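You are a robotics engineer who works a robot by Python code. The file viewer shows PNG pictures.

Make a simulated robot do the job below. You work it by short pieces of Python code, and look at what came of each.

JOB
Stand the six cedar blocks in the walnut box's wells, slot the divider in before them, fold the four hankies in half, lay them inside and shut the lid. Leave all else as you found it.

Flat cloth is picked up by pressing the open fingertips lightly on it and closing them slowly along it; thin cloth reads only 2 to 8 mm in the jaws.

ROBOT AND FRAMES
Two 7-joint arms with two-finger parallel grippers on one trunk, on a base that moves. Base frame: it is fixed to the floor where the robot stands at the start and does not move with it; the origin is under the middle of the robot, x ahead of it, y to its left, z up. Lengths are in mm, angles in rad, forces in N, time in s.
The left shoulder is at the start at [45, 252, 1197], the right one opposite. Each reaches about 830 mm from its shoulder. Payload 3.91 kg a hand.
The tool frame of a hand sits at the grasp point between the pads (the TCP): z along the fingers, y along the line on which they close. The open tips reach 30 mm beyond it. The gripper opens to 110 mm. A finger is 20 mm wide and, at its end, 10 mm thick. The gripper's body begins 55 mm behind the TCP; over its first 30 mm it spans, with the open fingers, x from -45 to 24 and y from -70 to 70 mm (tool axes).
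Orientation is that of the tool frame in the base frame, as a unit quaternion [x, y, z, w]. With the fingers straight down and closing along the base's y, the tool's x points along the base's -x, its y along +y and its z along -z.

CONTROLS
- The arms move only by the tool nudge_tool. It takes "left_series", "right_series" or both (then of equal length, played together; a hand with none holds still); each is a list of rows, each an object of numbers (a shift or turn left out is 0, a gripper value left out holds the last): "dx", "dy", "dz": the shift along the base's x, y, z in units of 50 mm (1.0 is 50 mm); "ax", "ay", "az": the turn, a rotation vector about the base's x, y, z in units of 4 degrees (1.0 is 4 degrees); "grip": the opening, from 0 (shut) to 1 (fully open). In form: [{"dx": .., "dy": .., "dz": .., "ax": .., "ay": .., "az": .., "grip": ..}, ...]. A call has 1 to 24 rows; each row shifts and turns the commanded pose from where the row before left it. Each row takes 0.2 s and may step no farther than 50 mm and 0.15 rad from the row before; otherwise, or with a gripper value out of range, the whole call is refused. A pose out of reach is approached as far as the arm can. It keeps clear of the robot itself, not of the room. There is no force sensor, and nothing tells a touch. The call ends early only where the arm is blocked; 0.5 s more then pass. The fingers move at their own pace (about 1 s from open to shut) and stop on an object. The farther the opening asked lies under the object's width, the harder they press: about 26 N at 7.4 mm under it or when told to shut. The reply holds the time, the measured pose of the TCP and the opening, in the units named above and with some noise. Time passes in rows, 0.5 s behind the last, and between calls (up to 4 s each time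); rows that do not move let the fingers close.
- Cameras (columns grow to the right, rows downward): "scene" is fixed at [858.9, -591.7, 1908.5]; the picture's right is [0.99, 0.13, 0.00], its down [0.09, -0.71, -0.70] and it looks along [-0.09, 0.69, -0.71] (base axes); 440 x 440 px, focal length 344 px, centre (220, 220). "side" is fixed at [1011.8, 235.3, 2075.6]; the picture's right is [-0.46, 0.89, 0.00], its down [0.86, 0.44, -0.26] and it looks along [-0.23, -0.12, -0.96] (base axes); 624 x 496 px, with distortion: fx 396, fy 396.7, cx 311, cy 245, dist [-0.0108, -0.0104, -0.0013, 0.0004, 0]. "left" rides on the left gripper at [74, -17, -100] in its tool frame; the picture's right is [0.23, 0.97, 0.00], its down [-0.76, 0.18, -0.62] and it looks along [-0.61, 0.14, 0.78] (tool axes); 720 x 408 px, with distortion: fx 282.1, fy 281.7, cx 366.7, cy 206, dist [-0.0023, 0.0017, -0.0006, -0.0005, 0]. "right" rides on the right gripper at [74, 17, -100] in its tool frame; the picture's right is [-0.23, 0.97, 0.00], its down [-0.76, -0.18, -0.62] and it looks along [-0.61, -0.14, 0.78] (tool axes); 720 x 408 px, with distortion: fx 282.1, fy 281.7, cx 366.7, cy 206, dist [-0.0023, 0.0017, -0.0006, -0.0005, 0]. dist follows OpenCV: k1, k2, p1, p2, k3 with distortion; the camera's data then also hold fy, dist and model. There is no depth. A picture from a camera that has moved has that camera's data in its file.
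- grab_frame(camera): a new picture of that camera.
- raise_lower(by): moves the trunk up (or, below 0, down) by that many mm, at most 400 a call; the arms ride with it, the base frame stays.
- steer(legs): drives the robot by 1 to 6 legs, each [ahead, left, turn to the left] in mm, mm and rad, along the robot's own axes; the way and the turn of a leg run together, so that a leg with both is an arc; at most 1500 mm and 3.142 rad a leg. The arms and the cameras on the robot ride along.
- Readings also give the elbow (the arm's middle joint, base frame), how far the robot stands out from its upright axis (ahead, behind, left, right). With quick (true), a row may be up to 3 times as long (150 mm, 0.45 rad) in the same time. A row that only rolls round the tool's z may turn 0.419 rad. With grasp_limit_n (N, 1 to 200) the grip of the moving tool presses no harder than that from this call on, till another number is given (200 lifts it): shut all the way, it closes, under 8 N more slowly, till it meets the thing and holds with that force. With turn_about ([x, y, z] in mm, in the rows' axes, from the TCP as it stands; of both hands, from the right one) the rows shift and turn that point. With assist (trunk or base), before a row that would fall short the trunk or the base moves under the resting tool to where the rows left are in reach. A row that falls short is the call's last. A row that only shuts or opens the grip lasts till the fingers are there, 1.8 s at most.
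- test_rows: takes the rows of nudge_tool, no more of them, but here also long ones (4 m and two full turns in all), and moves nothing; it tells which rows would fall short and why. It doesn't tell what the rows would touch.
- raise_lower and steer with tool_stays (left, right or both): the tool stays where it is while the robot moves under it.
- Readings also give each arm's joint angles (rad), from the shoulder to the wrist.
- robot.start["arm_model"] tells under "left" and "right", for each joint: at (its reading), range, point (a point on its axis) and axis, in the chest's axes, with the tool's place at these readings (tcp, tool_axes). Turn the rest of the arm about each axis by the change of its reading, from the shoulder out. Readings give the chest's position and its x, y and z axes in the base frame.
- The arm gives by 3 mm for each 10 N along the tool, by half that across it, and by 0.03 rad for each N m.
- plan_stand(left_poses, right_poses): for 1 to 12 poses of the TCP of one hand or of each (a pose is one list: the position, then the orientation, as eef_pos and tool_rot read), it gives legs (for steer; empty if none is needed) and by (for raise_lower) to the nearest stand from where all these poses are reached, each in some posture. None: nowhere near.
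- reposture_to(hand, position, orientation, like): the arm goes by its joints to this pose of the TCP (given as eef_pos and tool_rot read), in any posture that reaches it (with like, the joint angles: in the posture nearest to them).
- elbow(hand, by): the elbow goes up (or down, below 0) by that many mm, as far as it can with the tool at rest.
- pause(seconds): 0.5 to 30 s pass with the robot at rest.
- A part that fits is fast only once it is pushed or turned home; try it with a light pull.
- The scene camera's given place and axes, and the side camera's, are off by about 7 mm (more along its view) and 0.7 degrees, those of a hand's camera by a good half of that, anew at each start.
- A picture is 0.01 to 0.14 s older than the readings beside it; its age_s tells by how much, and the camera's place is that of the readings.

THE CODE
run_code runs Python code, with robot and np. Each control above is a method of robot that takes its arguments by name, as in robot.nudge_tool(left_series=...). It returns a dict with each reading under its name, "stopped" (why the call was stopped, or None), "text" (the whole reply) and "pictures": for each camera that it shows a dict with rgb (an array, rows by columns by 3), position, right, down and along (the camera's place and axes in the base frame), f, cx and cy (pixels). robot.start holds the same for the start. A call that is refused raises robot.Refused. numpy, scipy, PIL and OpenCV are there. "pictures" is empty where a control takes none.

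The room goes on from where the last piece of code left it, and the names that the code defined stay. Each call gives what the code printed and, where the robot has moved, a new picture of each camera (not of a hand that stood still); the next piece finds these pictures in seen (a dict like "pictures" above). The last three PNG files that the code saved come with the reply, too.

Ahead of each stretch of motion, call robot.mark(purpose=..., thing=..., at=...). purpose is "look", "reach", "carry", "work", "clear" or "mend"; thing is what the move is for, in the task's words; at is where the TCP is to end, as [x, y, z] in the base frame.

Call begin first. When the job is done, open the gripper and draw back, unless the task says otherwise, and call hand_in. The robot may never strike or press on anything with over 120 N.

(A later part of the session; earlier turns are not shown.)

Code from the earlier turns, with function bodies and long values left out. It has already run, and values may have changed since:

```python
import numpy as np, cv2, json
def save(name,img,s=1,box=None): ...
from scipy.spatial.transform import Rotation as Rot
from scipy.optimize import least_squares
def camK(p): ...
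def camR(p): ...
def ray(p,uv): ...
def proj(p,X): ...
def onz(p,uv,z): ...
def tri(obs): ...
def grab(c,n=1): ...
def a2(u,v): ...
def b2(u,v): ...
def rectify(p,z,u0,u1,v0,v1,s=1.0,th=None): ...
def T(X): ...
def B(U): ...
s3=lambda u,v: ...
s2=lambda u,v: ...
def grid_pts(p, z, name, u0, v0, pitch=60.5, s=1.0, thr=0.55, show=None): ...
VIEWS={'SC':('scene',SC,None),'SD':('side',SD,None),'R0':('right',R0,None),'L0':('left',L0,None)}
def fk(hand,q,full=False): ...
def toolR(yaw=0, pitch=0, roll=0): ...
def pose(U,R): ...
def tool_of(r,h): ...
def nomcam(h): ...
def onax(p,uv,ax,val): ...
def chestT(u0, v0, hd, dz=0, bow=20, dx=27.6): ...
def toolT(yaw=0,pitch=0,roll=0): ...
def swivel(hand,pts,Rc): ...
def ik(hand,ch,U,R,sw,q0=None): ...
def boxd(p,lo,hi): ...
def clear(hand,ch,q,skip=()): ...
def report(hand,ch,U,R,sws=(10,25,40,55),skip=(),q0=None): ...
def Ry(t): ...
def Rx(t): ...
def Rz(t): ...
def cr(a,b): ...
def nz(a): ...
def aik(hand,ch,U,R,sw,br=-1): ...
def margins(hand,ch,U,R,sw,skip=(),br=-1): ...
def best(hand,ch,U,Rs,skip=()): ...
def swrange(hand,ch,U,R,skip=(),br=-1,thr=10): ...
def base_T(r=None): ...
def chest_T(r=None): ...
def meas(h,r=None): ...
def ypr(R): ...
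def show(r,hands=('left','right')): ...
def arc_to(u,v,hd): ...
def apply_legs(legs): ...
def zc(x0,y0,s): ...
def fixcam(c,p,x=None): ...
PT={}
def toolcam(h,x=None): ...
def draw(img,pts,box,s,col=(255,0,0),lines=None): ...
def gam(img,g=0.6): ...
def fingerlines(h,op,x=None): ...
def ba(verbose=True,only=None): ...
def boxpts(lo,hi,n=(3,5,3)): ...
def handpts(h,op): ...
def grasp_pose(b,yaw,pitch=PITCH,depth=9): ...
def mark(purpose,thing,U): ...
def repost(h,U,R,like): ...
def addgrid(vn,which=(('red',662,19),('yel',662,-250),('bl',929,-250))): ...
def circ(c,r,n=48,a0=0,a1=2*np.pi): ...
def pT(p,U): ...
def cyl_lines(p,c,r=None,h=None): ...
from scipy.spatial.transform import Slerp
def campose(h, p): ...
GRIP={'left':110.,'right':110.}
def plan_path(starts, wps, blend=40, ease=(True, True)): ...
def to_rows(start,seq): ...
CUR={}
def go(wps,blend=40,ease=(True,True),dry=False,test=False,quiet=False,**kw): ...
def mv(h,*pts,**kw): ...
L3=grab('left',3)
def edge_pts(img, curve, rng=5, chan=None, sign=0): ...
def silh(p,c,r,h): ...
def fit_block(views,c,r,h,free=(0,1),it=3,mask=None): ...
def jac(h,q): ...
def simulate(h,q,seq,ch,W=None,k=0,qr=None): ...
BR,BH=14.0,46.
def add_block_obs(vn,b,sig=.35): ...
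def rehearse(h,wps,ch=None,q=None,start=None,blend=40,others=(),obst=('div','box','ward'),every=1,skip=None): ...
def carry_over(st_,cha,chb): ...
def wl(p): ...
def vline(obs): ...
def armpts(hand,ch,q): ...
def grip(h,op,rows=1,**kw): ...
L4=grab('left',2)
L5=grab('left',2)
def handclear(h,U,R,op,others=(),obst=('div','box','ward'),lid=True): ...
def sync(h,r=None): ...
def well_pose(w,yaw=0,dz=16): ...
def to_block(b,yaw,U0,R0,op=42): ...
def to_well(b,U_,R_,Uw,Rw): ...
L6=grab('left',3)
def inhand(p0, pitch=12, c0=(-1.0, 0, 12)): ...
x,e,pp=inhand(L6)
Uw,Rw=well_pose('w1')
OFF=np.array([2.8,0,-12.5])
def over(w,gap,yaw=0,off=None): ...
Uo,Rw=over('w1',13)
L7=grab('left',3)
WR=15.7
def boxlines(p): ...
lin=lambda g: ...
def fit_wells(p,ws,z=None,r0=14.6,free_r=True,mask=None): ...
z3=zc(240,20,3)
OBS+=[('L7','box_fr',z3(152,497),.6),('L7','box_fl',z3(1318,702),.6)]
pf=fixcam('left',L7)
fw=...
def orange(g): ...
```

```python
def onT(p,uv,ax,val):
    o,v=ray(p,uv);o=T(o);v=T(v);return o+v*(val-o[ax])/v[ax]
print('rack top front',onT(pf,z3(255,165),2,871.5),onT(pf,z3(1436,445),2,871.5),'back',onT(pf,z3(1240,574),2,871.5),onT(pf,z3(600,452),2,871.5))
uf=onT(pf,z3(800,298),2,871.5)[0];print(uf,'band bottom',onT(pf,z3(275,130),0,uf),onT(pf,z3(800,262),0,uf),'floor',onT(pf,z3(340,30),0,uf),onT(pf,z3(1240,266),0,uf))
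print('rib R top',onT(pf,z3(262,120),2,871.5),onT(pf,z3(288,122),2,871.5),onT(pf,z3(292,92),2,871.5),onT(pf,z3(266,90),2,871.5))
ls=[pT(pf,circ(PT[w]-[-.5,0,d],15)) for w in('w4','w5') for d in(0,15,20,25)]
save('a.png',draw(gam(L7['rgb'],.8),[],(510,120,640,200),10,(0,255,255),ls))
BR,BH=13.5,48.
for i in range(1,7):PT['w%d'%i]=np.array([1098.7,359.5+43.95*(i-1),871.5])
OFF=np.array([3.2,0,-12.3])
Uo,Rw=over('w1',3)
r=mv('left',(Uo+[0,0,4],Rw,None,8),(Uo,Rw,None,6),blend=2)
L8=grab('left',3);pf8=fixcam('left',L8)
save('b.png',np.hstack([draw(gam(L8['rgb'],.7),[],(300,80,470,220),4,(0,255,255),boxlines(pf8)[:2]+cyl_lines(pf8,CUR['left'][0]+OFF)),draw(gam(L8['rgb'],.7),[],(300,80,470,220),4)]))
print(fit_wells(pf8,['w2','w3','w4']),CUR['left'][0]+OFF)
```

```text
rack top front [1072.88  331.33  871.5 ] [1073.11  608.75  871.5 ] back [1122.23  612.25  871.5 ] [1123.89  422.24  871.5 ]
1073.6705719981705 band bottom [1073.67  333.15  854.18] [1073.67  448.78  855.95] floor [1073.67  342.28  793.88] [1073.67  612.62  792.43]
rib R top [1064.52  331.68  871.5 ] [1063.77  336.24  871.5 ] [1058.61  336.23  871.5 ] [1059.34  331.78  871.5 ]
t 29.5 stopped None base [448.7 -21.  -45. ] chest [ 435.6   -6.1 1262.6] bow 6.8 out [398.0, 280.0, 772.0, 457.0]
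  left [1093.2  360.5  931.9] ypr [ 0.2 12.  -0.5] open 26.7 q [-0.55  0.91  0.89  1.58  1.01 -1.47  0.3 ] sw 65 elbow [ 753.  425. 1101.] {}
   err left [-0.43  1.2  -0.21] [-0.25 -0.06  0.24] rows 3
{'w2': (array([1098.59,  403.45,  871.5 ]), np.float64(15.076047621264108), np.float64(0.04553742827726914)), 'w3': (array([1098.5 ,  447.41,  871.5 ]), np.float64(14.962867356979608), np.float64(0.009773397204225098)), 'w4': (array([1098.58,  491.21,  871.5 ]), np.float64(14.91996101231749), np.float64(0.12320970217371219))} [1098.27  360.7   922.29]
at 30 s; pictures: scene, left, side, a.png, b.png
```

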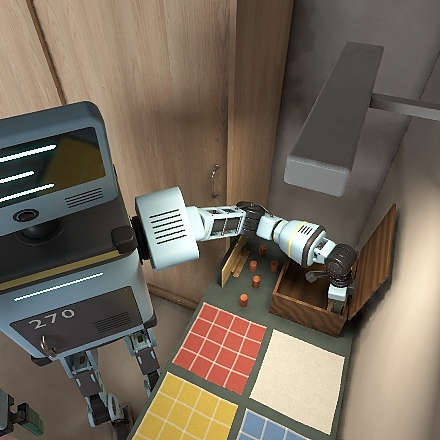

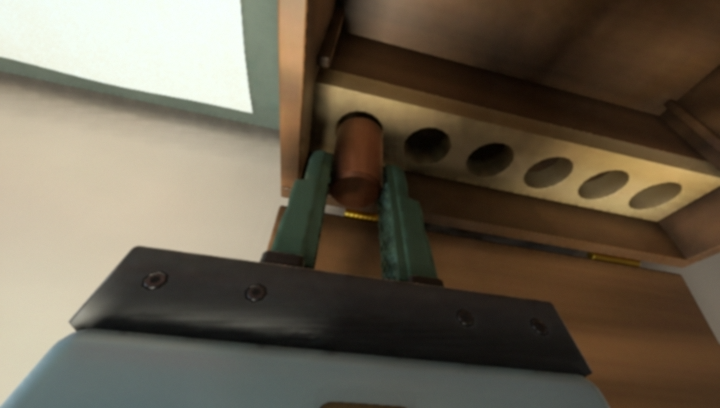

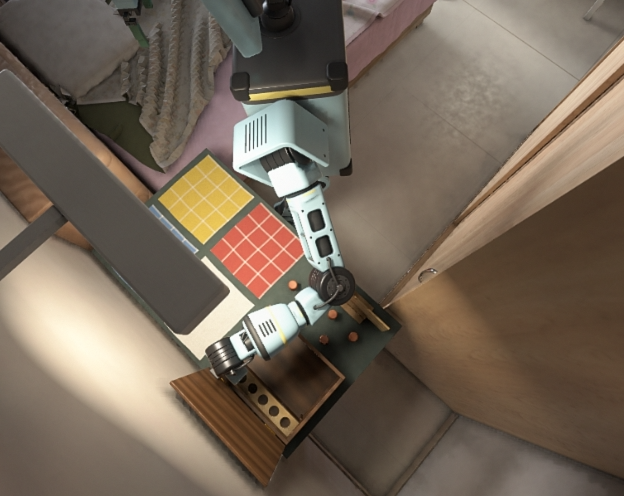

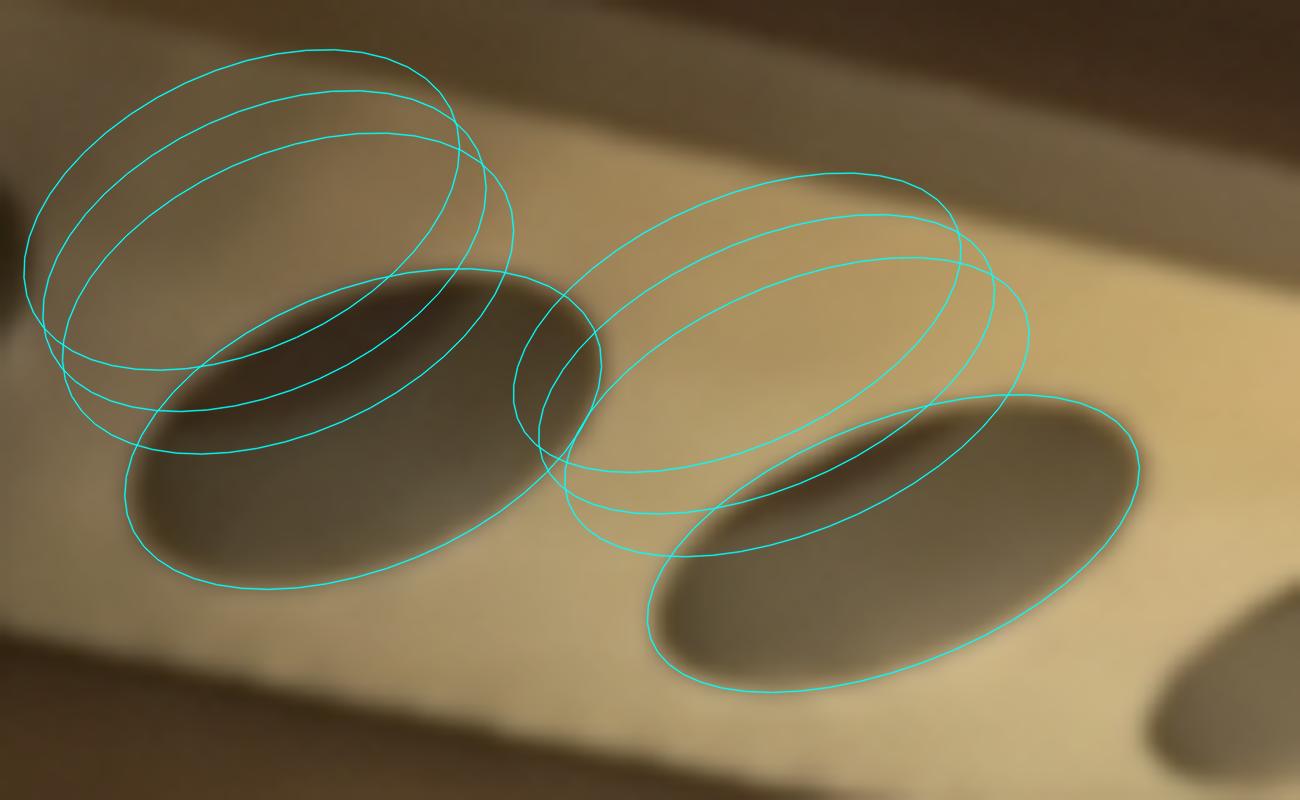

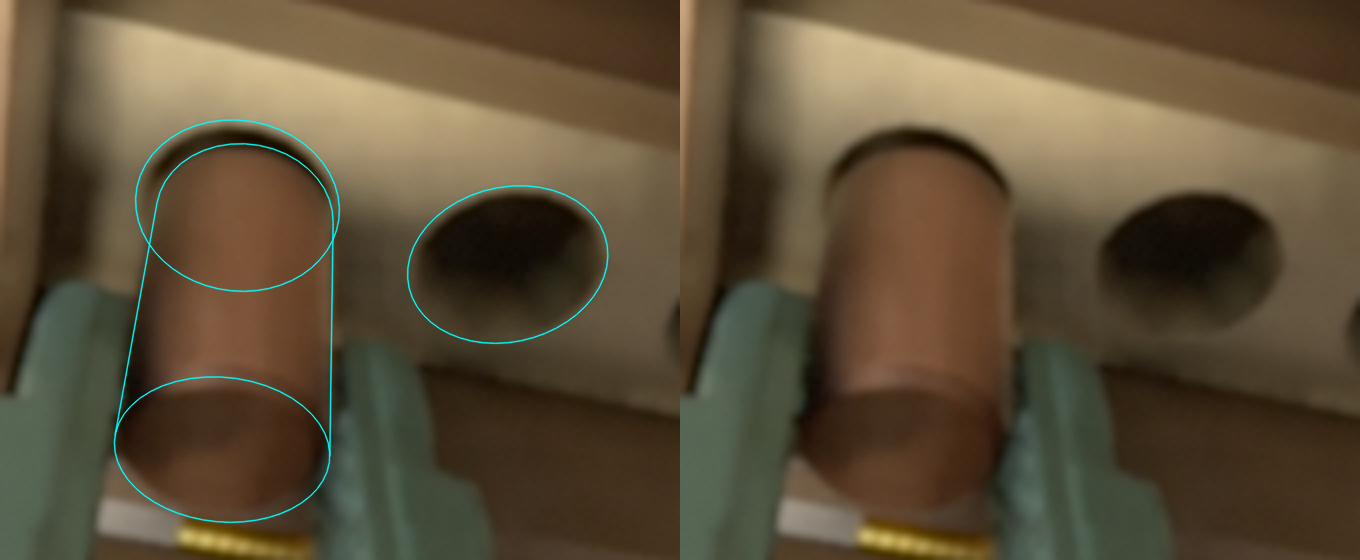

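```python
WR=15.
U=CUR['left'][0];Ui,Rw=over('w1',-16.5);Rc=CUR['left'][1]
r=mv('left',([Ui[0]-.1,Ui[1]+.4,U[2]-1.5],Rc,None,3),(Ui+[-.1,.4,0],Rc,None,6),blend=1)
L9=grab('left',2);pf9=fixcam('left',L9)
save('b.png',np.hstack([draw(gam(L9['rgb'],.7),[],(300,80,470,220),4,(0,255,255),boxlines(pf9)[:2]+cyl_lines(pf9,CUR['left'][0]+OFF)),draw(gam(L9['rgb'],.7),[],(300,80,470,220),4)]))
print(fit_wells(pf9,['w2','w3','w4']),CUR['left'][0]+OFF)
```

```text
t 30.8 stopped None base [448.7 -21.  -45. ] chest [ 435.6   -6.1 1262.6] bow 6.8 out [398.0, 280.0, 772.0, 457.0]
  left [1092.5  360.5  915.5] ypr [ 0.2 12.  -0.5] open 26.7 q [-0.53  0.9   0.85  1.56  1.   -1.43  0.29] sw 66 elbow [ 750.  421. 1096.] {}
   err left [-0.63 -1.45  1.2 ] [-0.04 -0.01 -0.07] rows 5
{'w2': (array([1097.2 ,  401.03,  871.5 ]), np.float64(14.77224378577459), np.float64(0.07451201212453729)), 'w3': (array([1097.46,  444.72,  871.5 ]), np.float64(14.920093138815755), np.float64(0.018336190378699158)), 'w4': (array([1097.5 ,  488.31,  871.5 ]), np.float64(14.84320945959345), np.float64(0.022019789039207538))} [1097.97  358.45  904.2 ]
at 31 s; pictures: scene, left, side, b.png
```

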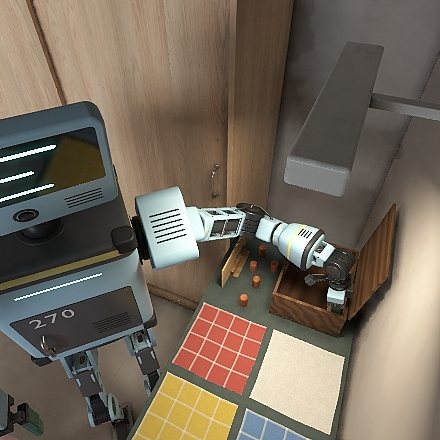

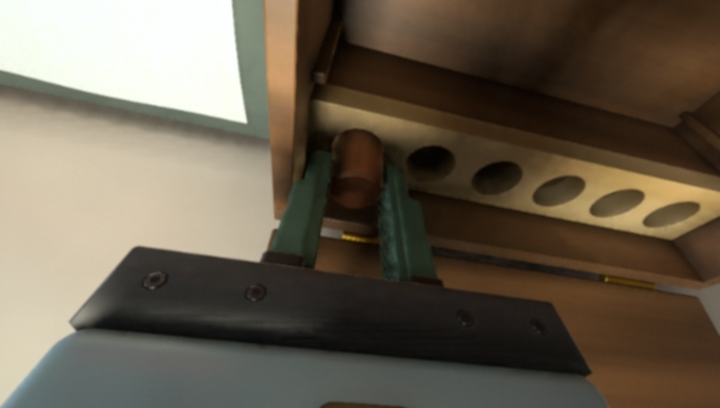

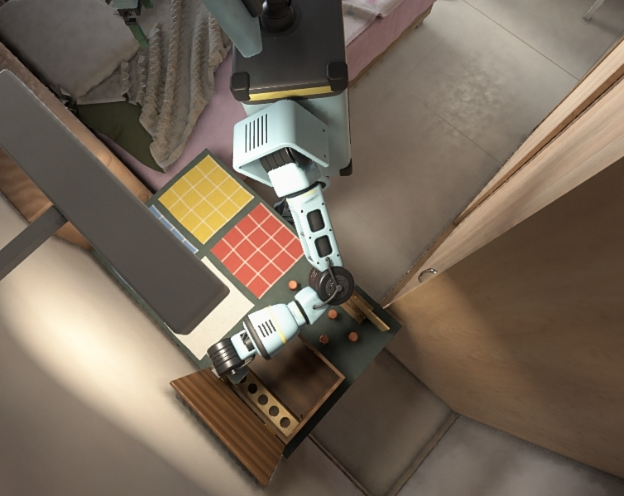

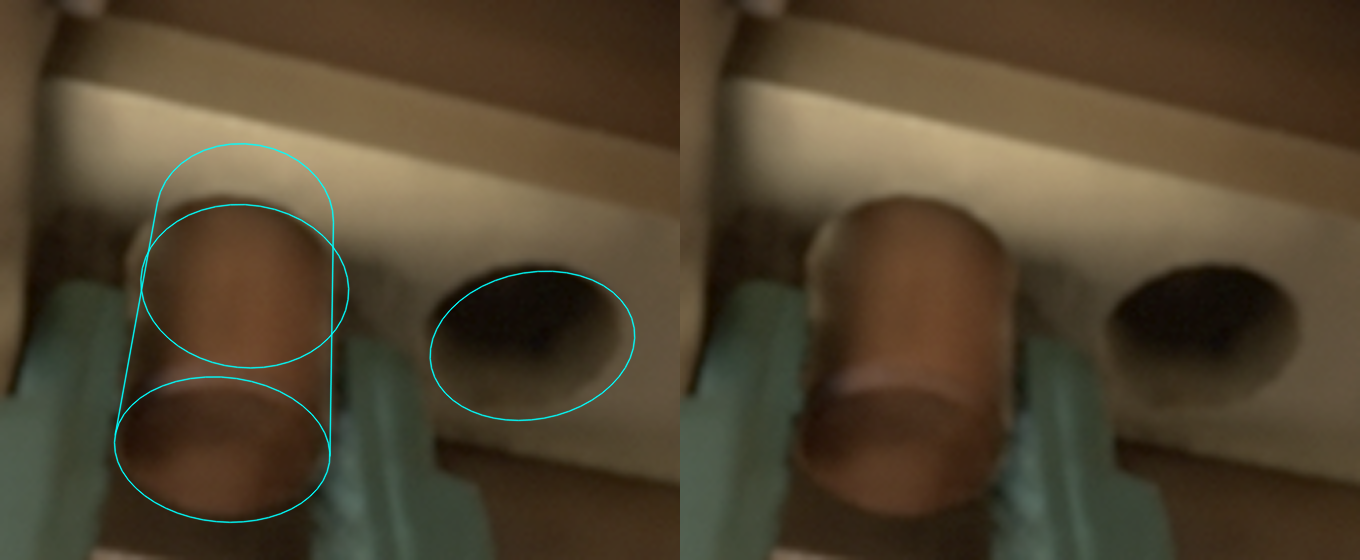

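```python
def corner(p,U,w=10):
    uv=pT(p,U)[0];g=(lin(p['rgb'].astype(np.float32))).astype(np.float32)
    c=cv2.cornerSubPix(g,np.array([[uv]],np.float32),(w,w),(-1,-1),(3,50,.01))[0,0];return T(onz(p,c,U[2]))
for p in(pf,pf8,pf9):print(corner(p,PT['wh_fl']))
mark('clear','cedar block',CUR['left'][0]+[-10,0,45])
r=grip('left',32.5)
SEAT=[PT['w1']+[0,0,30]];TABLE=['b2','b3','b4','b5','b6']
U0,R0_=CUR['left'][:2]
U_,R_=grasp_pose('b6',90)
Rm=Slerp([0,1],Rot.from_matrix([R0_,R_]))
wp=[(U0+[-3,0,30],R0_,None,18),(U0+[-35,10,52],R0_,None,32),([880,520,962],Rm(.75).as_matrix(),42,42),(U_+[10,-4,75],R_,42,36),(U_+[0,0,30],R_,42,20)]
q,s=rehearse('left',wp,others=TABLE+SEAT,blend=25)
```

```text
[1167.42  262.92  781.63]
[1167.3   263.39  781.63]
[1165.95  261.57  781.63]
grip [('left', 32.3, array([1094.6,  359.2,  917.3]))] None 31.4
[1094.  359.  926.] [-0. 12. -0.] sw 66 j6 0.56 err 0 {} (1.8, 'fing-blk')
[1089.  360.  945.] [-0. 12. -0.] sw 65 j6 0.51 err 0 {} (8.7, 'fing-rside')
[1068.  367.  963.] [ 0. 12. -0.] sw 63 j6 0.45 err 0 {} (27.9, 'fing-rside')
[1042.  384.  969.] [ 7. 12. -0.] sw 61 j6 0.40 err 0 {} (42.1, 'fing-rside')
[1022.  401.  968.] [14. 12. -0.] sw 60 j6 0.37 err 0 {} (53.9, 'fing-rside')
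[1002.  418.  967.] [21. 12. -0.] sw 59 j6 0.34 err 0 {} (68.1, 'fing-rside')
[982. 434. 966.] [29. 12. -0.] sw 58 j6 0.32 err 0 {} (70.7, 'fing-front')
[962. 451. 965.] [36. 12. -0.] sw 58 j6 0.29 err 0 {} (50.1, 'fing-front')
[943. 467. 965.] [44. 12. -0.] sw 57 j6 0.27 err 0 {} (33.0, 'fing-front')
[923. 484. 964.] [51. 12. -0.] sw 56 j6 0.25 err 0 {} (26.2, 'fing-front')
[903. 501. 963.] [59. 12. -0.] sw 55 j6 0.23 err 0 {} (26.4, 'fing-front')
[882. 516. 960.] [66. 12. -0.] sw 55 j6 0.22 err 0 {} (22.7, 'fing-front')
[857. 530. 949.] [74. 12. -0.] sw 54 j6 0.22 err 0 {} (13.3, 'fing-front')
[829. 541. 935.] [81. 12. -0.] sw 54 j6 0.23 err 0 {} (28.4, 'fing-front')
[803. 551. 919.] [87. 12. -0.] sw 54 j6 0.25 err 0 {'trim': 48} (52.5, 'fing-front')
[791. 557. 899.] [90. 12. -0.] sw 54 j6 0.30 err 0 {'trim': 45} (38.5, 'fing-b6')
[786. 559. 880.] [90. 12.  0.] sw 54 j6 0.35 err 0 {'trim': 44} (20.7, 'fing-b6')
[784. 559. 871.] [90. 12.  0.] sw 55 j6 0.37 err 0 {'trim': 45} (13.2, 'fing-b6')
worst {'ward': 55, 'handle': 57, 'div': 70, 'trim': 44, 'torso': 77, 'lim': 21, 'hand': 1} rows 18
at 31 s; pictures: scene, left, side
```

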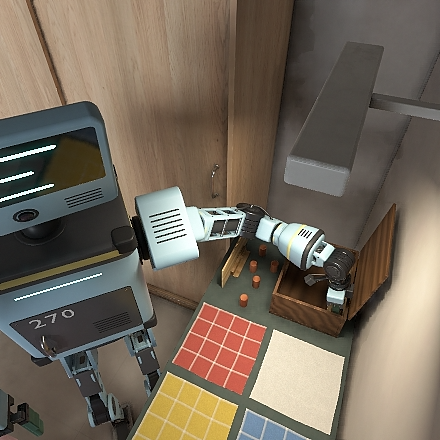

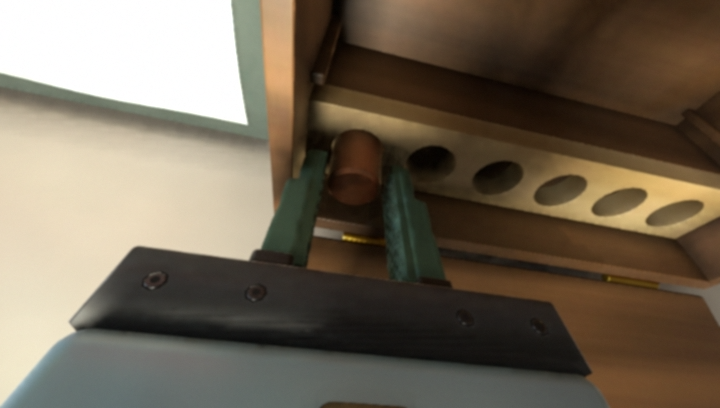

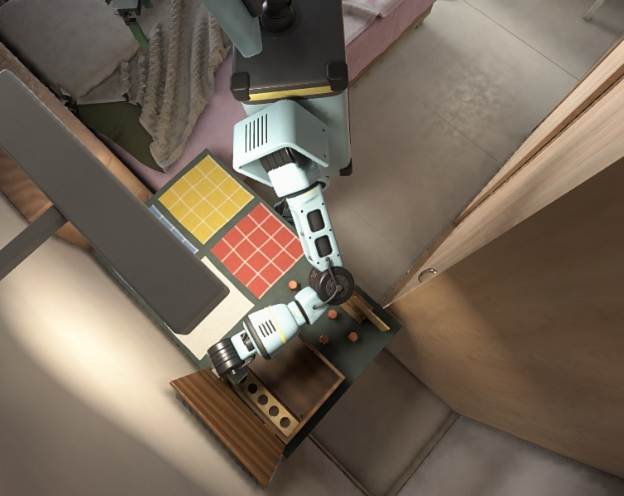

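```python
def orange(g):return (g[...,0]-g[...,1])/(g[...,0]+g[...,1]+25)*200
def look_block(b,name='a.png'):
    p0=grab('left',2);p=fixcam('left',p0);x,e=fit_block([p],PT[b],14.0,46.5,(0,1))
    U,R=campose('left',p0);CUR['left']=(U,R,GRIP['left'])
    print(b,'seen',x[:3].round(1),'model',PT[b].round(1),'res %.2f'%e)
    save(name,draw(gam(p0['rgb'],.8),[],(240,50,480,260),3,(0,255,255),cyl_lines(p,x[:3],14,46.5)));return x[:3]
wp[2]=([872,522,965],Rm(.75).as_matrix(),42,42)
mark('reach','cedar block',U_)
r=mv('left',*wp,blend=25)
c=look_block('b6')
```

```text
t 35.7 stopped None base [448.7 -21.  -45. ] chest [ 436.    -7.  1262.2] bow 7.1 out [398.0, 308.0, 697.0, 457.0]
  left [781.1 564.9 868.1] ypr [90.5 11.7 -0.4] open 41.9 q [-0.69  0.13  1.44  1.79  0.65 -1.62  1.12] sw 55 elbow [ 510.  374. 1035.] {'trim': 40}
   err left [ 0.17  5.19 -1.36] [-0.27 -0.19  0.3 ] rows 18
b6 seen [785.7 564.1 829.1] model [783.9 563.7 829.1] res 0.51
at 36 s; pictures: scene, left, side, a.png
```

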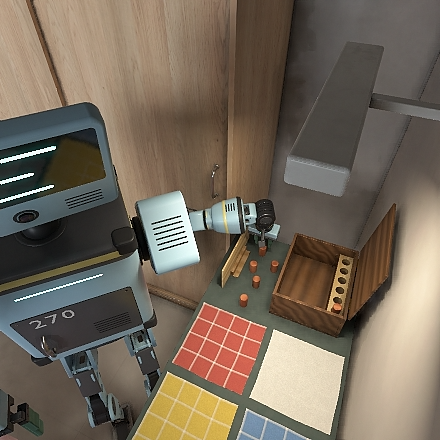

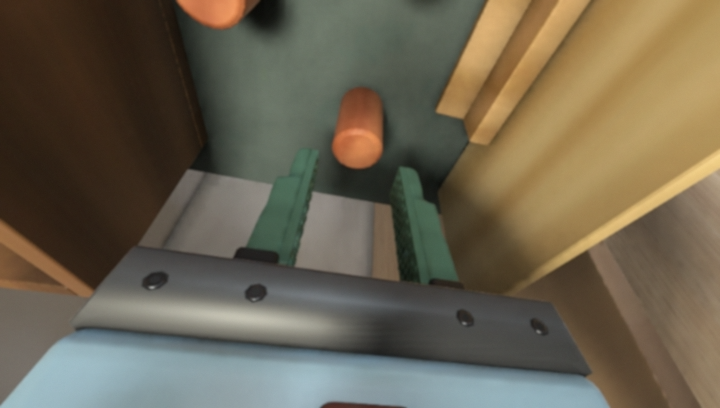

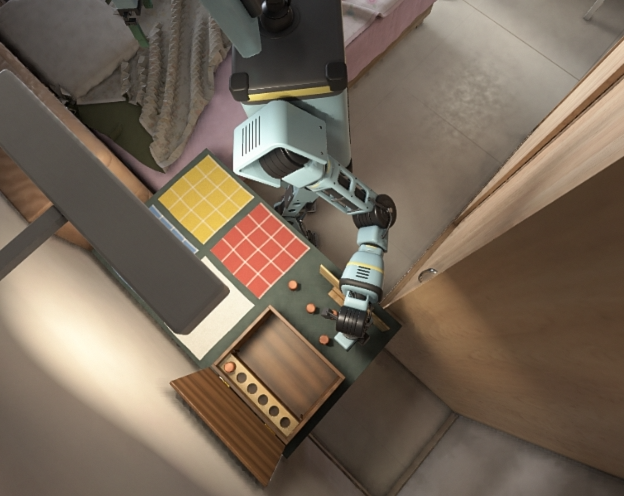

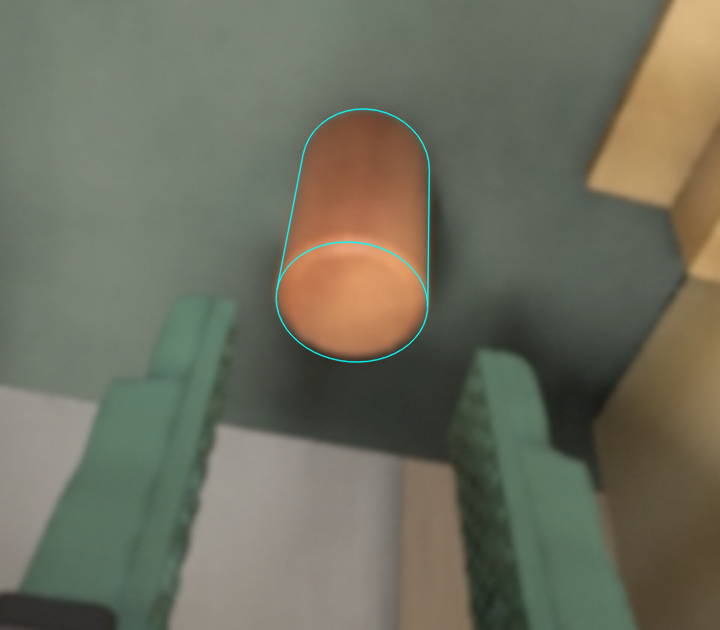

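```python
def pick(b,yaw,c):
    global OFF
    R=toolT(yaw,12);U=c-[0,0,9]-R@[0,0,21]
    mv('left',(U,R,None,12),quiet=True);r=grip('left',18)
    p0=grab('left',2);p=fixcam('left',p0);Uc,Rc=campose('left',p0)
    x,e=fit_block([p],c,14.0,46.5,(0,1),mask=lambda e:(e[:,1]<148)|(e[:,1]>195))
    OFF=Rz(-np.radians(ypr(Rc)[0]))@(x[:3]-Uc);print('in hand',OFF.round(2),'ypr',ypr(Rc).round(2),'res %.2f'%e,'moved',(x[:3]-c).round(1))
    OFF[1]=0.5*OFF[1];TABLE.remove(b)
    assert 25<r['left_opening']<29
    return Uc,Rc,draw(gam(p0['rgb'],.8),[],(290,90,430,230),4,(0,255,255),cyl_lines(p,x[:3],14,46.5))
def look_well(w,yaw=0,refs=None):
    p0=grab('left',3);p=fixcam('left',p0);U,R=campose('left',p0);CUR['left']=(U,R,GRIP['left'])
    refs=refs if refs is not None else [k for k in FREE if k!=w and abs(int(k[1])-int(w[1]))<=3]
    fw=fit_wells(p,refs,871.5,15.) if refs else {}
    for k,v in fw.items():print('  ',k,(v[0]-PT[k]).round(2),round(v[1],2),round(v[2],2))
    d=np.median([v[0]-PT[k] for k,v in fw.items()],0) if fw else np.zeros(3)
    blk=U+Rz(np.radians(ypr(R)[0]))@OFF
    print('well at',(PT[w]+d).round(2),'block at',blk.round(2),'shift',(PT[w]+d-blk)[:2].round(2),'gap %.1f'%(blk[2]-BH-871.5))
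    box=(270,80,450,220)
    im=np.hstack([draw(gam(p0['rgb'],.7),[],box,4,(0,255,255),[pT(p,circ(PT['w%d'%i]+d,15)) for i in range(1,7)]+cyl_lines(p,blk)),draw(gam(p0['rgb'],.7),[],box,4)])
    save('b.png',im);return (PT[w]+d-blk)*[1,1,0],p0
FREE=['w2','w3','w4','w5','w6']
p=fixcam('left',L4);x,e=fit_block([p],PT['b1'],14.0,46.5,(0,1),mask=lambda e:(e[:,1]<148)|(e[:,1]>195));print('b1 had',Rz(np.radians(-75.09))@(x[:3]-campose('left',L4)[0]))
Uc,Rc,im=pick('b6',90,c);save('a.png',im)
Uo,Rw=over('w6',5,0)
wp=[(Uc+[2,-2,65],Rc,None,26),([858,548,986],toolT(65,12),None,38),(Uo+[-40,-4,50],Rw,None,42),(Uo+[-3,0,25],Rw,None,25),(Uo,Rw,None,12)]
q,s=rehearse('left',wp,others=TABLE+SEAT,blend=25,every=2)
```

```text
b1 had [  2.58  -0.01 -12.05]
grip [('left', 26.9, array([784.4, 558.7, 838.9]))] None 37.5
in hand [ 5.5   0.05 -9.8 ] ypr [89.74 12.17  0.18] res 0.25 moved [-1.3  0.   0. ]
[785. 558. 851.] [90. 12.  0.] sw 55 j6 0.42 err 0 {'trim': 48} (22.9, 'rail-div')
[791. 556. 904.] [88. 12.  0.] sw 55 j6 0.30 err 0 {'trim': 44} (60.7, 'fing-div')
[832. 551. 956.] [74. 12.  0.] sw 56 j6 0.24 err 0 {'trim': 44} (43.0, 'fing-front')
[876. 551. 985.] [59. 12.  0.] sw 57 j6 0.25 err 0 {'trim': 43} (48.0, 'fing-front')
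[920. 557. 985.] [44. 12.  0.] sw 59 j1 0.32 err 0 {'handle': 45} (48.2, 'fing-front')
[965. 563. 985.] [29. 12.  0.] sw 61 j1 0.31 err 0 {'trim': 49} (55.8, 'fing-lside')
[1010.  569.  985.] [14. 12.  0.] sw 62 j1 0.32 err 0 {} (51.8, 'fing-lside')
[1061.  576.  978.] [ 1. 12.  0.] sw 63 j1 0.37 err 0 {} (42.6, 'fing-lside')
[1090.  579.  952.] [ 0. 12.  0.] sw 65 j1 0.49 err 0 {} (17.4, 'fing-lside')
[1093.  579.  934.] [ 0. 12.  0.] sw 66 j1 0.54 err 0 {} (9.8, 'fing-lside')
worst {'ward': 52, 'handle': 45, 'div': 56, 'trim': 42, 'torso': 77, 'lim': 22, 'hand': 9} rows 19
at 38 s; pictures: scene, left, side, a.png
```

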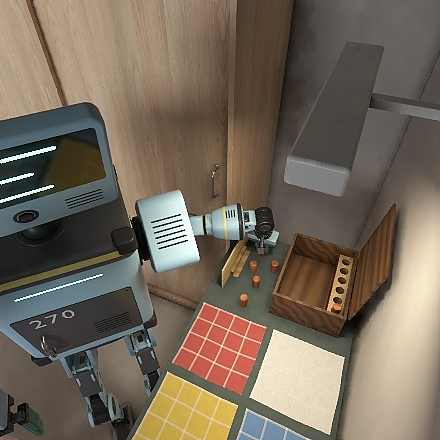

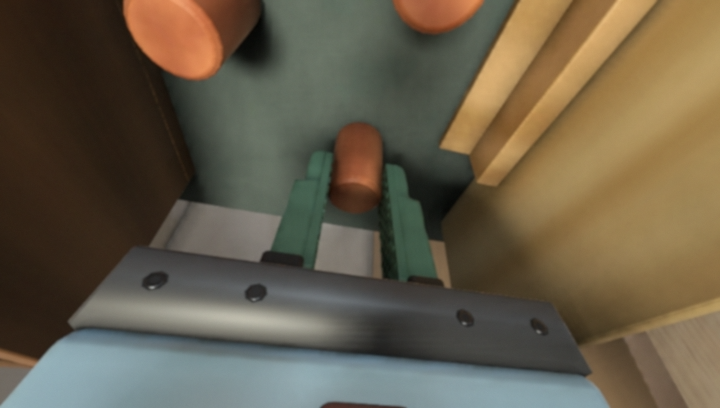

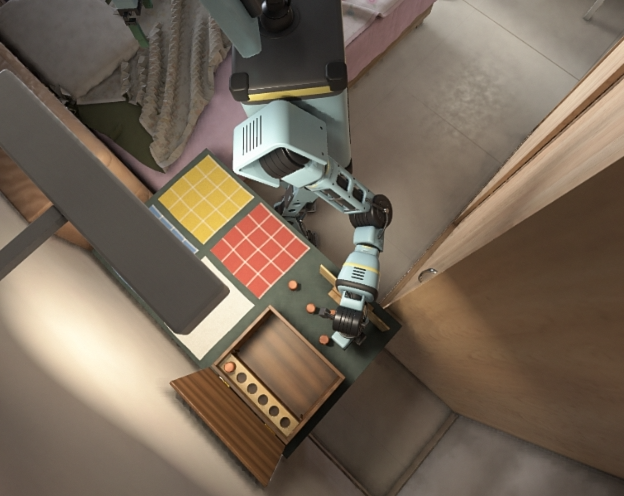

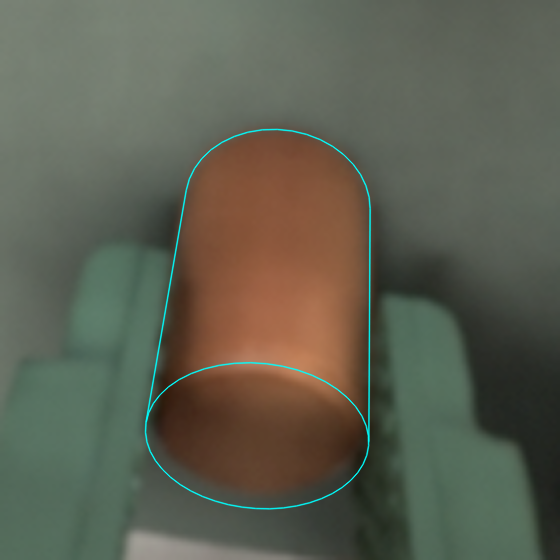

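```python
OFF[0]+=.3
Uo,Rw=over('w6',5,0);wp[-1]=(Uo,Rw,None,12)
mark('carry','cedar block',over('w6',-17)[0])
r=mv('left',*wp,blend=25)
d,pw=look_well('w6')
```

```text
t 41.7 stopped None base [448.7 -21.  -45. ] chest [ 436.    -7.  1262.2] bow 7.1 out [398.0, 280.0, 926.0, 457.0]
  left [1092.1  577.8  935.8] ypr [ 0.3 12.1 -0.1] open 26.9 q [-0.61  1.06  1.13  0.79  1.16 -1.34 -0.42] sw 64 elbow [ 782.  431. 1148.] {}
   err left [ 2.52 -2.    1.94] [ 0.09 -0.15 -0.  ] rows 19
   w3 [-1.02  0.39  0.  ] 14.84 0.02
   w4 [-0.83 -0.02  0.  ] 14.84 0.01
   w5 [-0.72 -0.44  0.  ] 14.84 0.01
well at [1097.87  579.23  871.5 ] block at [1101.22  577.25  926.44] shift [-3.35  1.99] gap 6.9
at 42 s; pictures: scene, left, side, b.png
```

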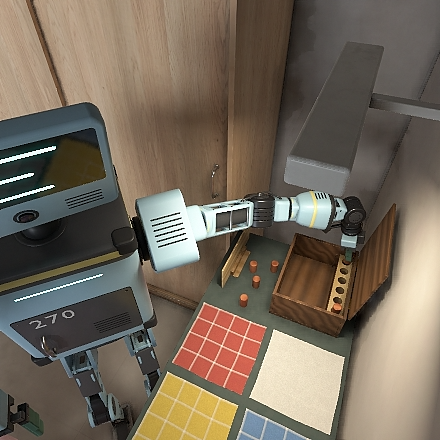

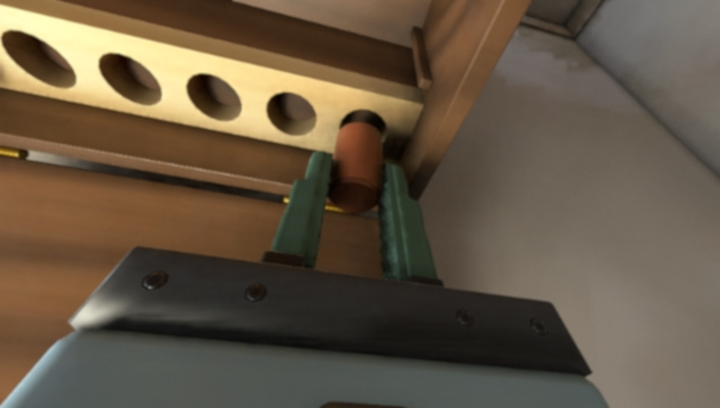

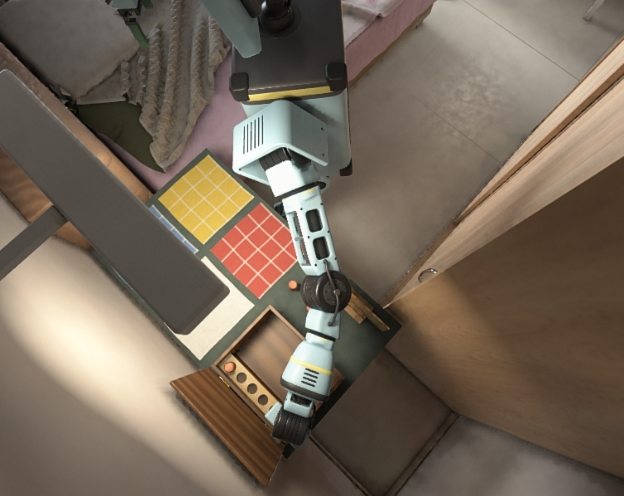

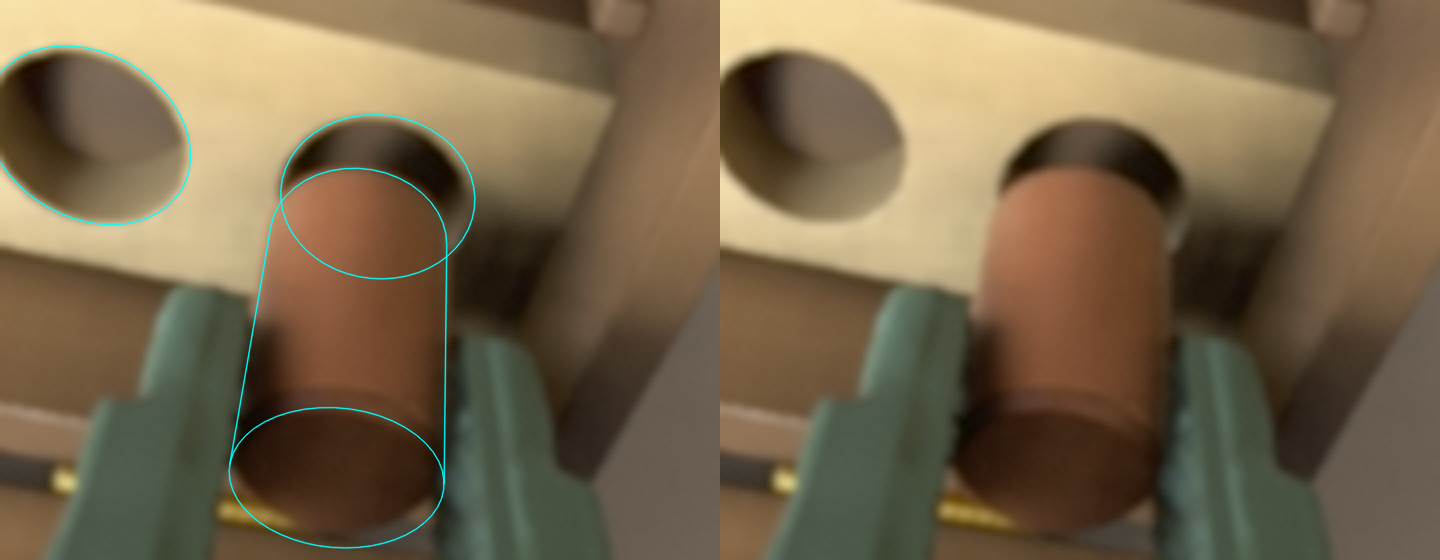

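```python
WZ=870.8
for i in range(1,7):PT['w%d'%i]=np.array([1098.8,359.5+44*(i-1),WZ])
def fit_row(p,free,target=None,blk=None):
    d=np.zeros(3)
    for it in range(3):
        E=[]
        for w in free:
            cv_=pT(p,circ(PT[w]+d,15,60));e,n,m=edge_pts(p['rgb'],cv_,5 if it==0 else 2.5,lin);ok=(m>.3*np.percentile(m,75))&(cv_[:,0]>6)&(cv_[:,0]<714)&(cv_[:,1]>5)
            if blk is not None:
                hl=silh(p,blk,15.5,50)[1].astype(np.float32);ok&=np.array([cv2.pointPolygonTest(hl,(float(a),float(b)),True)<-1.5 for a,b in cv_])
                if w==target: ok&=cv_[:,1]<pT(p,PT[w]+d)[0,1]-6
            for uv in e[ok]:
                o,v=ray(p,uv);E.append(np.r_[T(o),T(v),PT[w][:2]])
        E=np.array(E)
        def f(y):
            Q=E[:,:2]+E[:,3:5]*((WZ+y[2]-E[:,2])/E[:,5])[:,None];return np.r_[np.linalg.norm(Q-E[:,6:8]-y[:2],axis=1)-15,y[2]*.4]
        s=least_squares(f,d,loss='cauchy',f_scale=.3);d=s.x
    return d,np.median(np.abs(s.fun)),len(E)
def look_well(w,p0=None):
    p0=p0 or grab('left',3);p=fixcam('left',p0);U,R=campose('left',p0);CUR['left']=(U,R,GRIP['left'])
    blk=U+Rz(np.radians(ypr(R)[0]))@OFF
    d,e,n=fit_row(p,[k for k in FREE if abs(int(k[1])-int(w[1]))<=3],w,blk)
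    sh=PT[w]+d+[0,0,BH]-blk
    print('row off',d.round(2),'res %.2f n %d'%(e,n),'shift',sh[:2].round(2),'gap %.1f'%-sh[2])
    box=(270,80,450,220)
    im=np.hstack([draw(gam(p0['rgb'],.7),[],box,4,(0,255,255),[pT(p,circ(PT['w%d'%i]+d,15)) for i in range(1,7)]+cyl_lines(p,blk)),draw(gam(p0['rgb'],.7),[],box,4)])
    save('b.png',im);return sh
sh=look_well('w6',pw)
U,R,_=CUR['left']
r=mv('left',(U+[sh[0],sh[1],-2],R,None,4),(U+sh+[0,0,2],R,None,4),blend=1,quiet=True)
sh=look_well('w6')
```

```text
row off [ 0.18 -0.91 -0.83] res 0.12 n 203 shift [-2.25  1.35] gap 8.5
row off [ 1.22 -0.65 -0.7 ] res 0.00 n 180 shift [0.88 0.64] gap 1.3
at 43 s; pictures: scene, left, side, b.png
```

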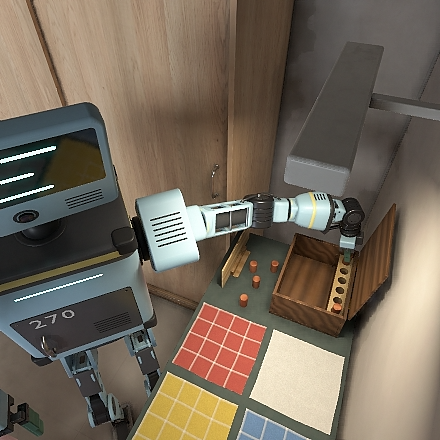

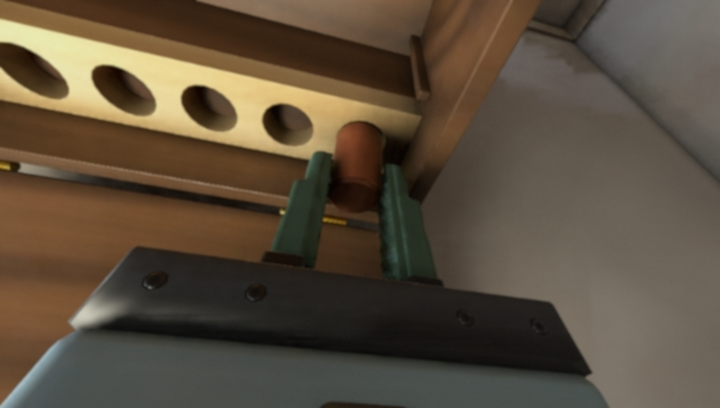

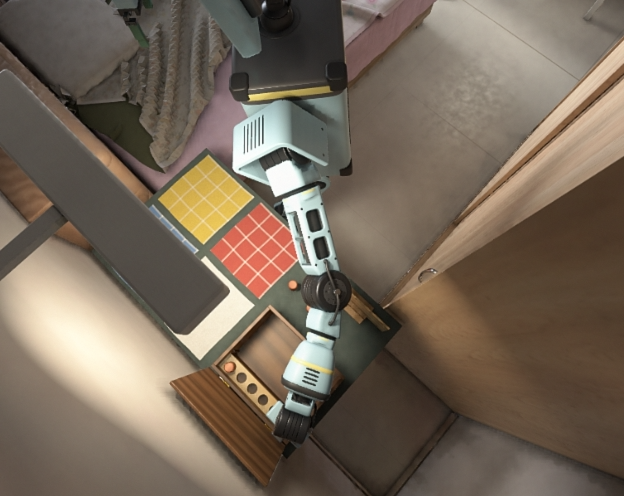

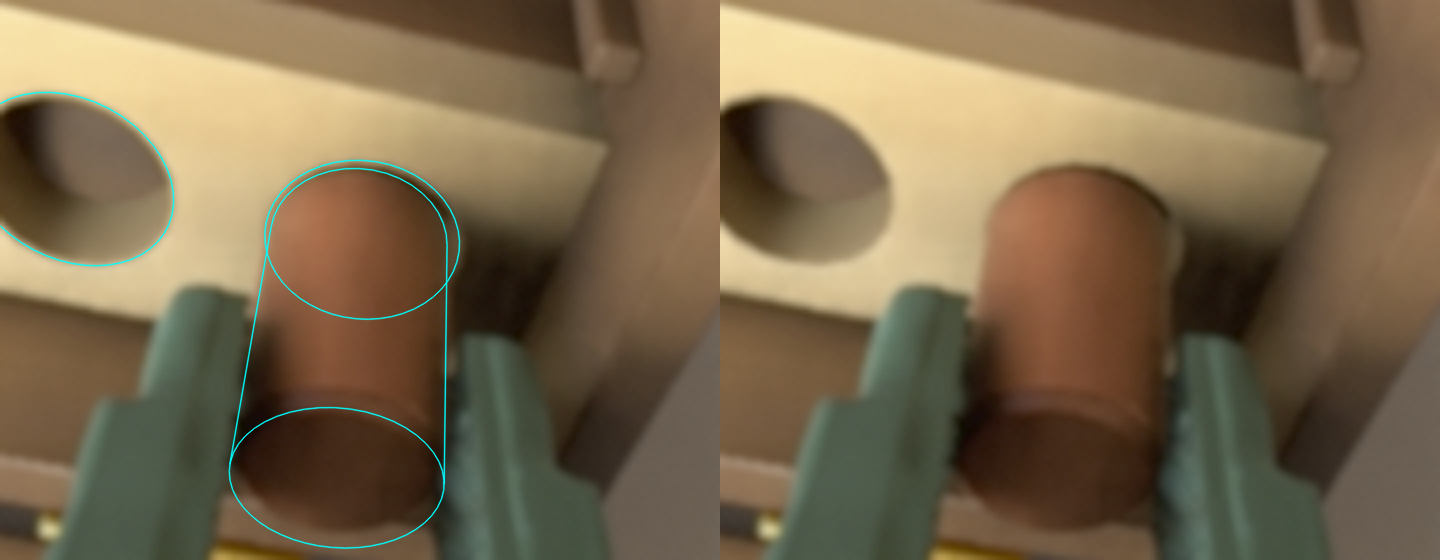

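```python
def insert(w,sh,depth=15.5,k=.7):
    U,R,_=CUR['left'];s=sh*[k,k,1]
    mv('left',(U+[s[0],s[1],min(-.5,s[2]+1.5)],R,None,4),(U+s-[0,0,depth],R,None,6),blend=1,quiet=True)
    return look_well(w)
sh=insert('w6',sh)
```

```text
row off [-1.16  0.18 -3.28] res 0.13 n 180 shift [1.15 0.6 ] gap -14.6
at 44 s; pictures: scene, left, side, b.png
```

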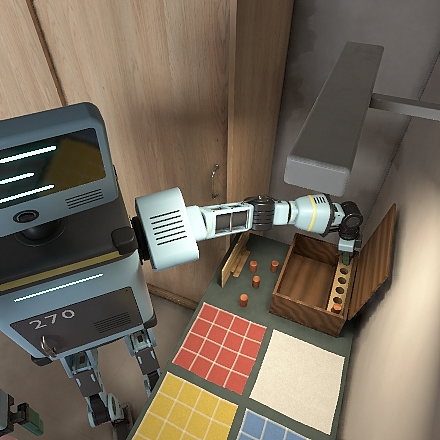

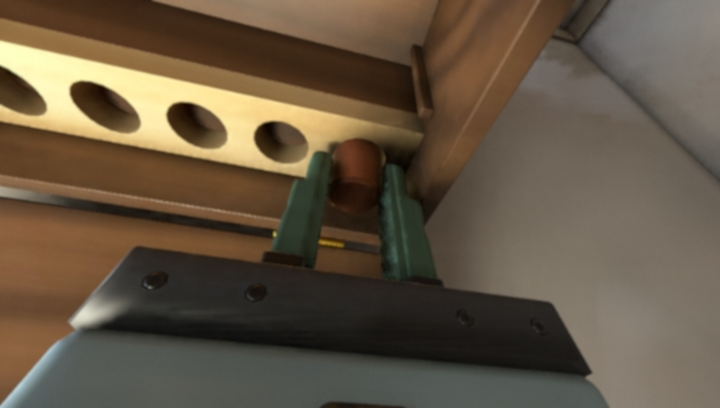

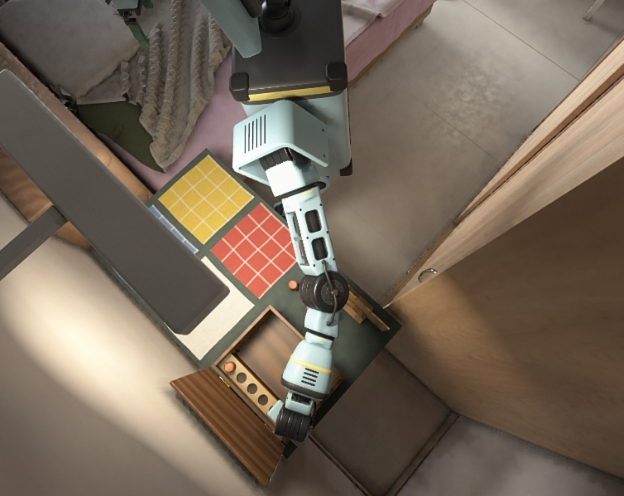

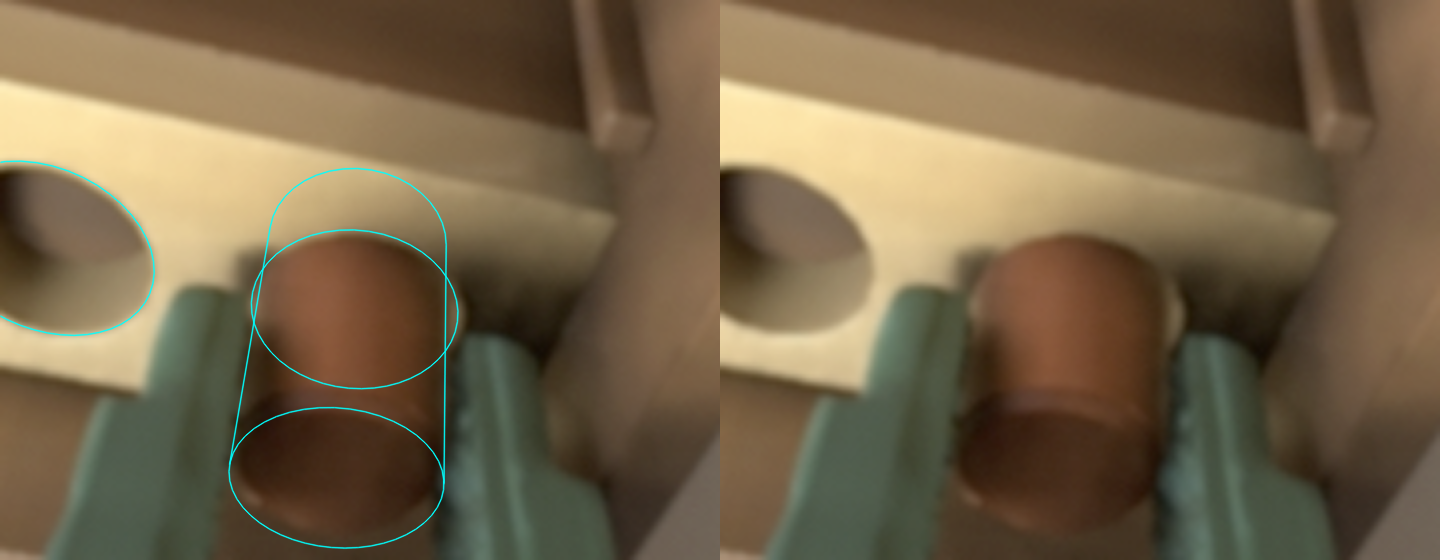

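```python
def release(w):
    mark('clear','cedar block',CUR['left'][0]+[-10,0,45]);grip('left',32.5);FREE.remove(w);SEAT.append(PT[w]+[0,0,30])
release('w6')
U0,R0_=CUR['left'][:2];U_,R_=grasp_pose('b5',0)
wp=[(U0+[-3,0,30],R0_,None,18),(U0+[-35,-8,52],R0_,None,32),([846,U_[1]+3,964],R_,42,42),(U_+[-7,0,85],R_,42,28),(U_+[-4,0,30],R_,42,20)]
q,s=rehearse('left',wp,others=TABLE+SEAT,blend=25)
```

```text
grip [('left', 32.8, array([1091.8,  577.8,  910.2]))] None 44.4
[1091.  578.  919.] [ 0. 12.  0.] sw 65 j1 0.58 err 0 {} (0.6, 'fing-blk')
[1086.  577.  938.] [ 0. 12.  0.] sw 64 j1 0.51 err 0 {} (4.9, 'fing-lside')
[1063.  571.  957.] [ 0. 12.  0.] sw 64 j1 0.42 err 0 {} (21.8, 'fing-lside')
[1027.  561.  962.] [ 0. 12.  0.] sw 63 j1 0.35 err 0 {} (32.2, 'fing-lside')
[987. 549. 963.] [ 0. 12.  0.] sw 64 j1 0.31 err 0 {} (40.2, 'fing-lside')
[947. 537. 963.] [ 0. 12.  0.] sw 64 j1 0.28 err 0 {'handle': 42} (49.2, 'fing-lside')
[908. 526. 963.] [ 0. 12.  0.] sw 65 j1 0.25 err 0 {'ward': 47, 'handle': 44, 'trim': 38} (26.2, 'fing-front')
[868. 514. 964.] [ 0. 12.  0.] sw 66 j1 0.23 err 0 {'ward': 42, 'handle': 48, 'trim': 32} (31.3, 'fing-front')
[844. 506. 946.] [ 0. 12.  0.] sw 66 j1 0.23 err 0 {'ward': 47, 'handle': 42, 'trim': 37} (33.9, 'fing-front')
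[842. 505. 921.] [ 0. 12.  0.] sw 67 j1 0.26 err 0 {'handle': 45, 'trim': 40} (33.2, 'fing-front')
[842. 504. 900.] [ 0. 12.  0.] sw 67 j1 0.29 err 0 {'handle': 48, 'trim': 42} (32.8, 'fing-front')
[843. 504. 881.] [ 0. 12.  0.] sw 67 j1 0.31 err 0 {'trim': 44} (22.5, 'fing-b5')
[844. 504. 871.] [ 0. 12.  0.] sw 66 j1 0.32 err 0 {'trim': 46} (14.1, 'fing-b5')
worst {'ward': 42, 'handle': 42, 'trim': 32, 'lim': 22, 'hand': 0} rows 13
at 44 s; pictures: scene, left, side
```

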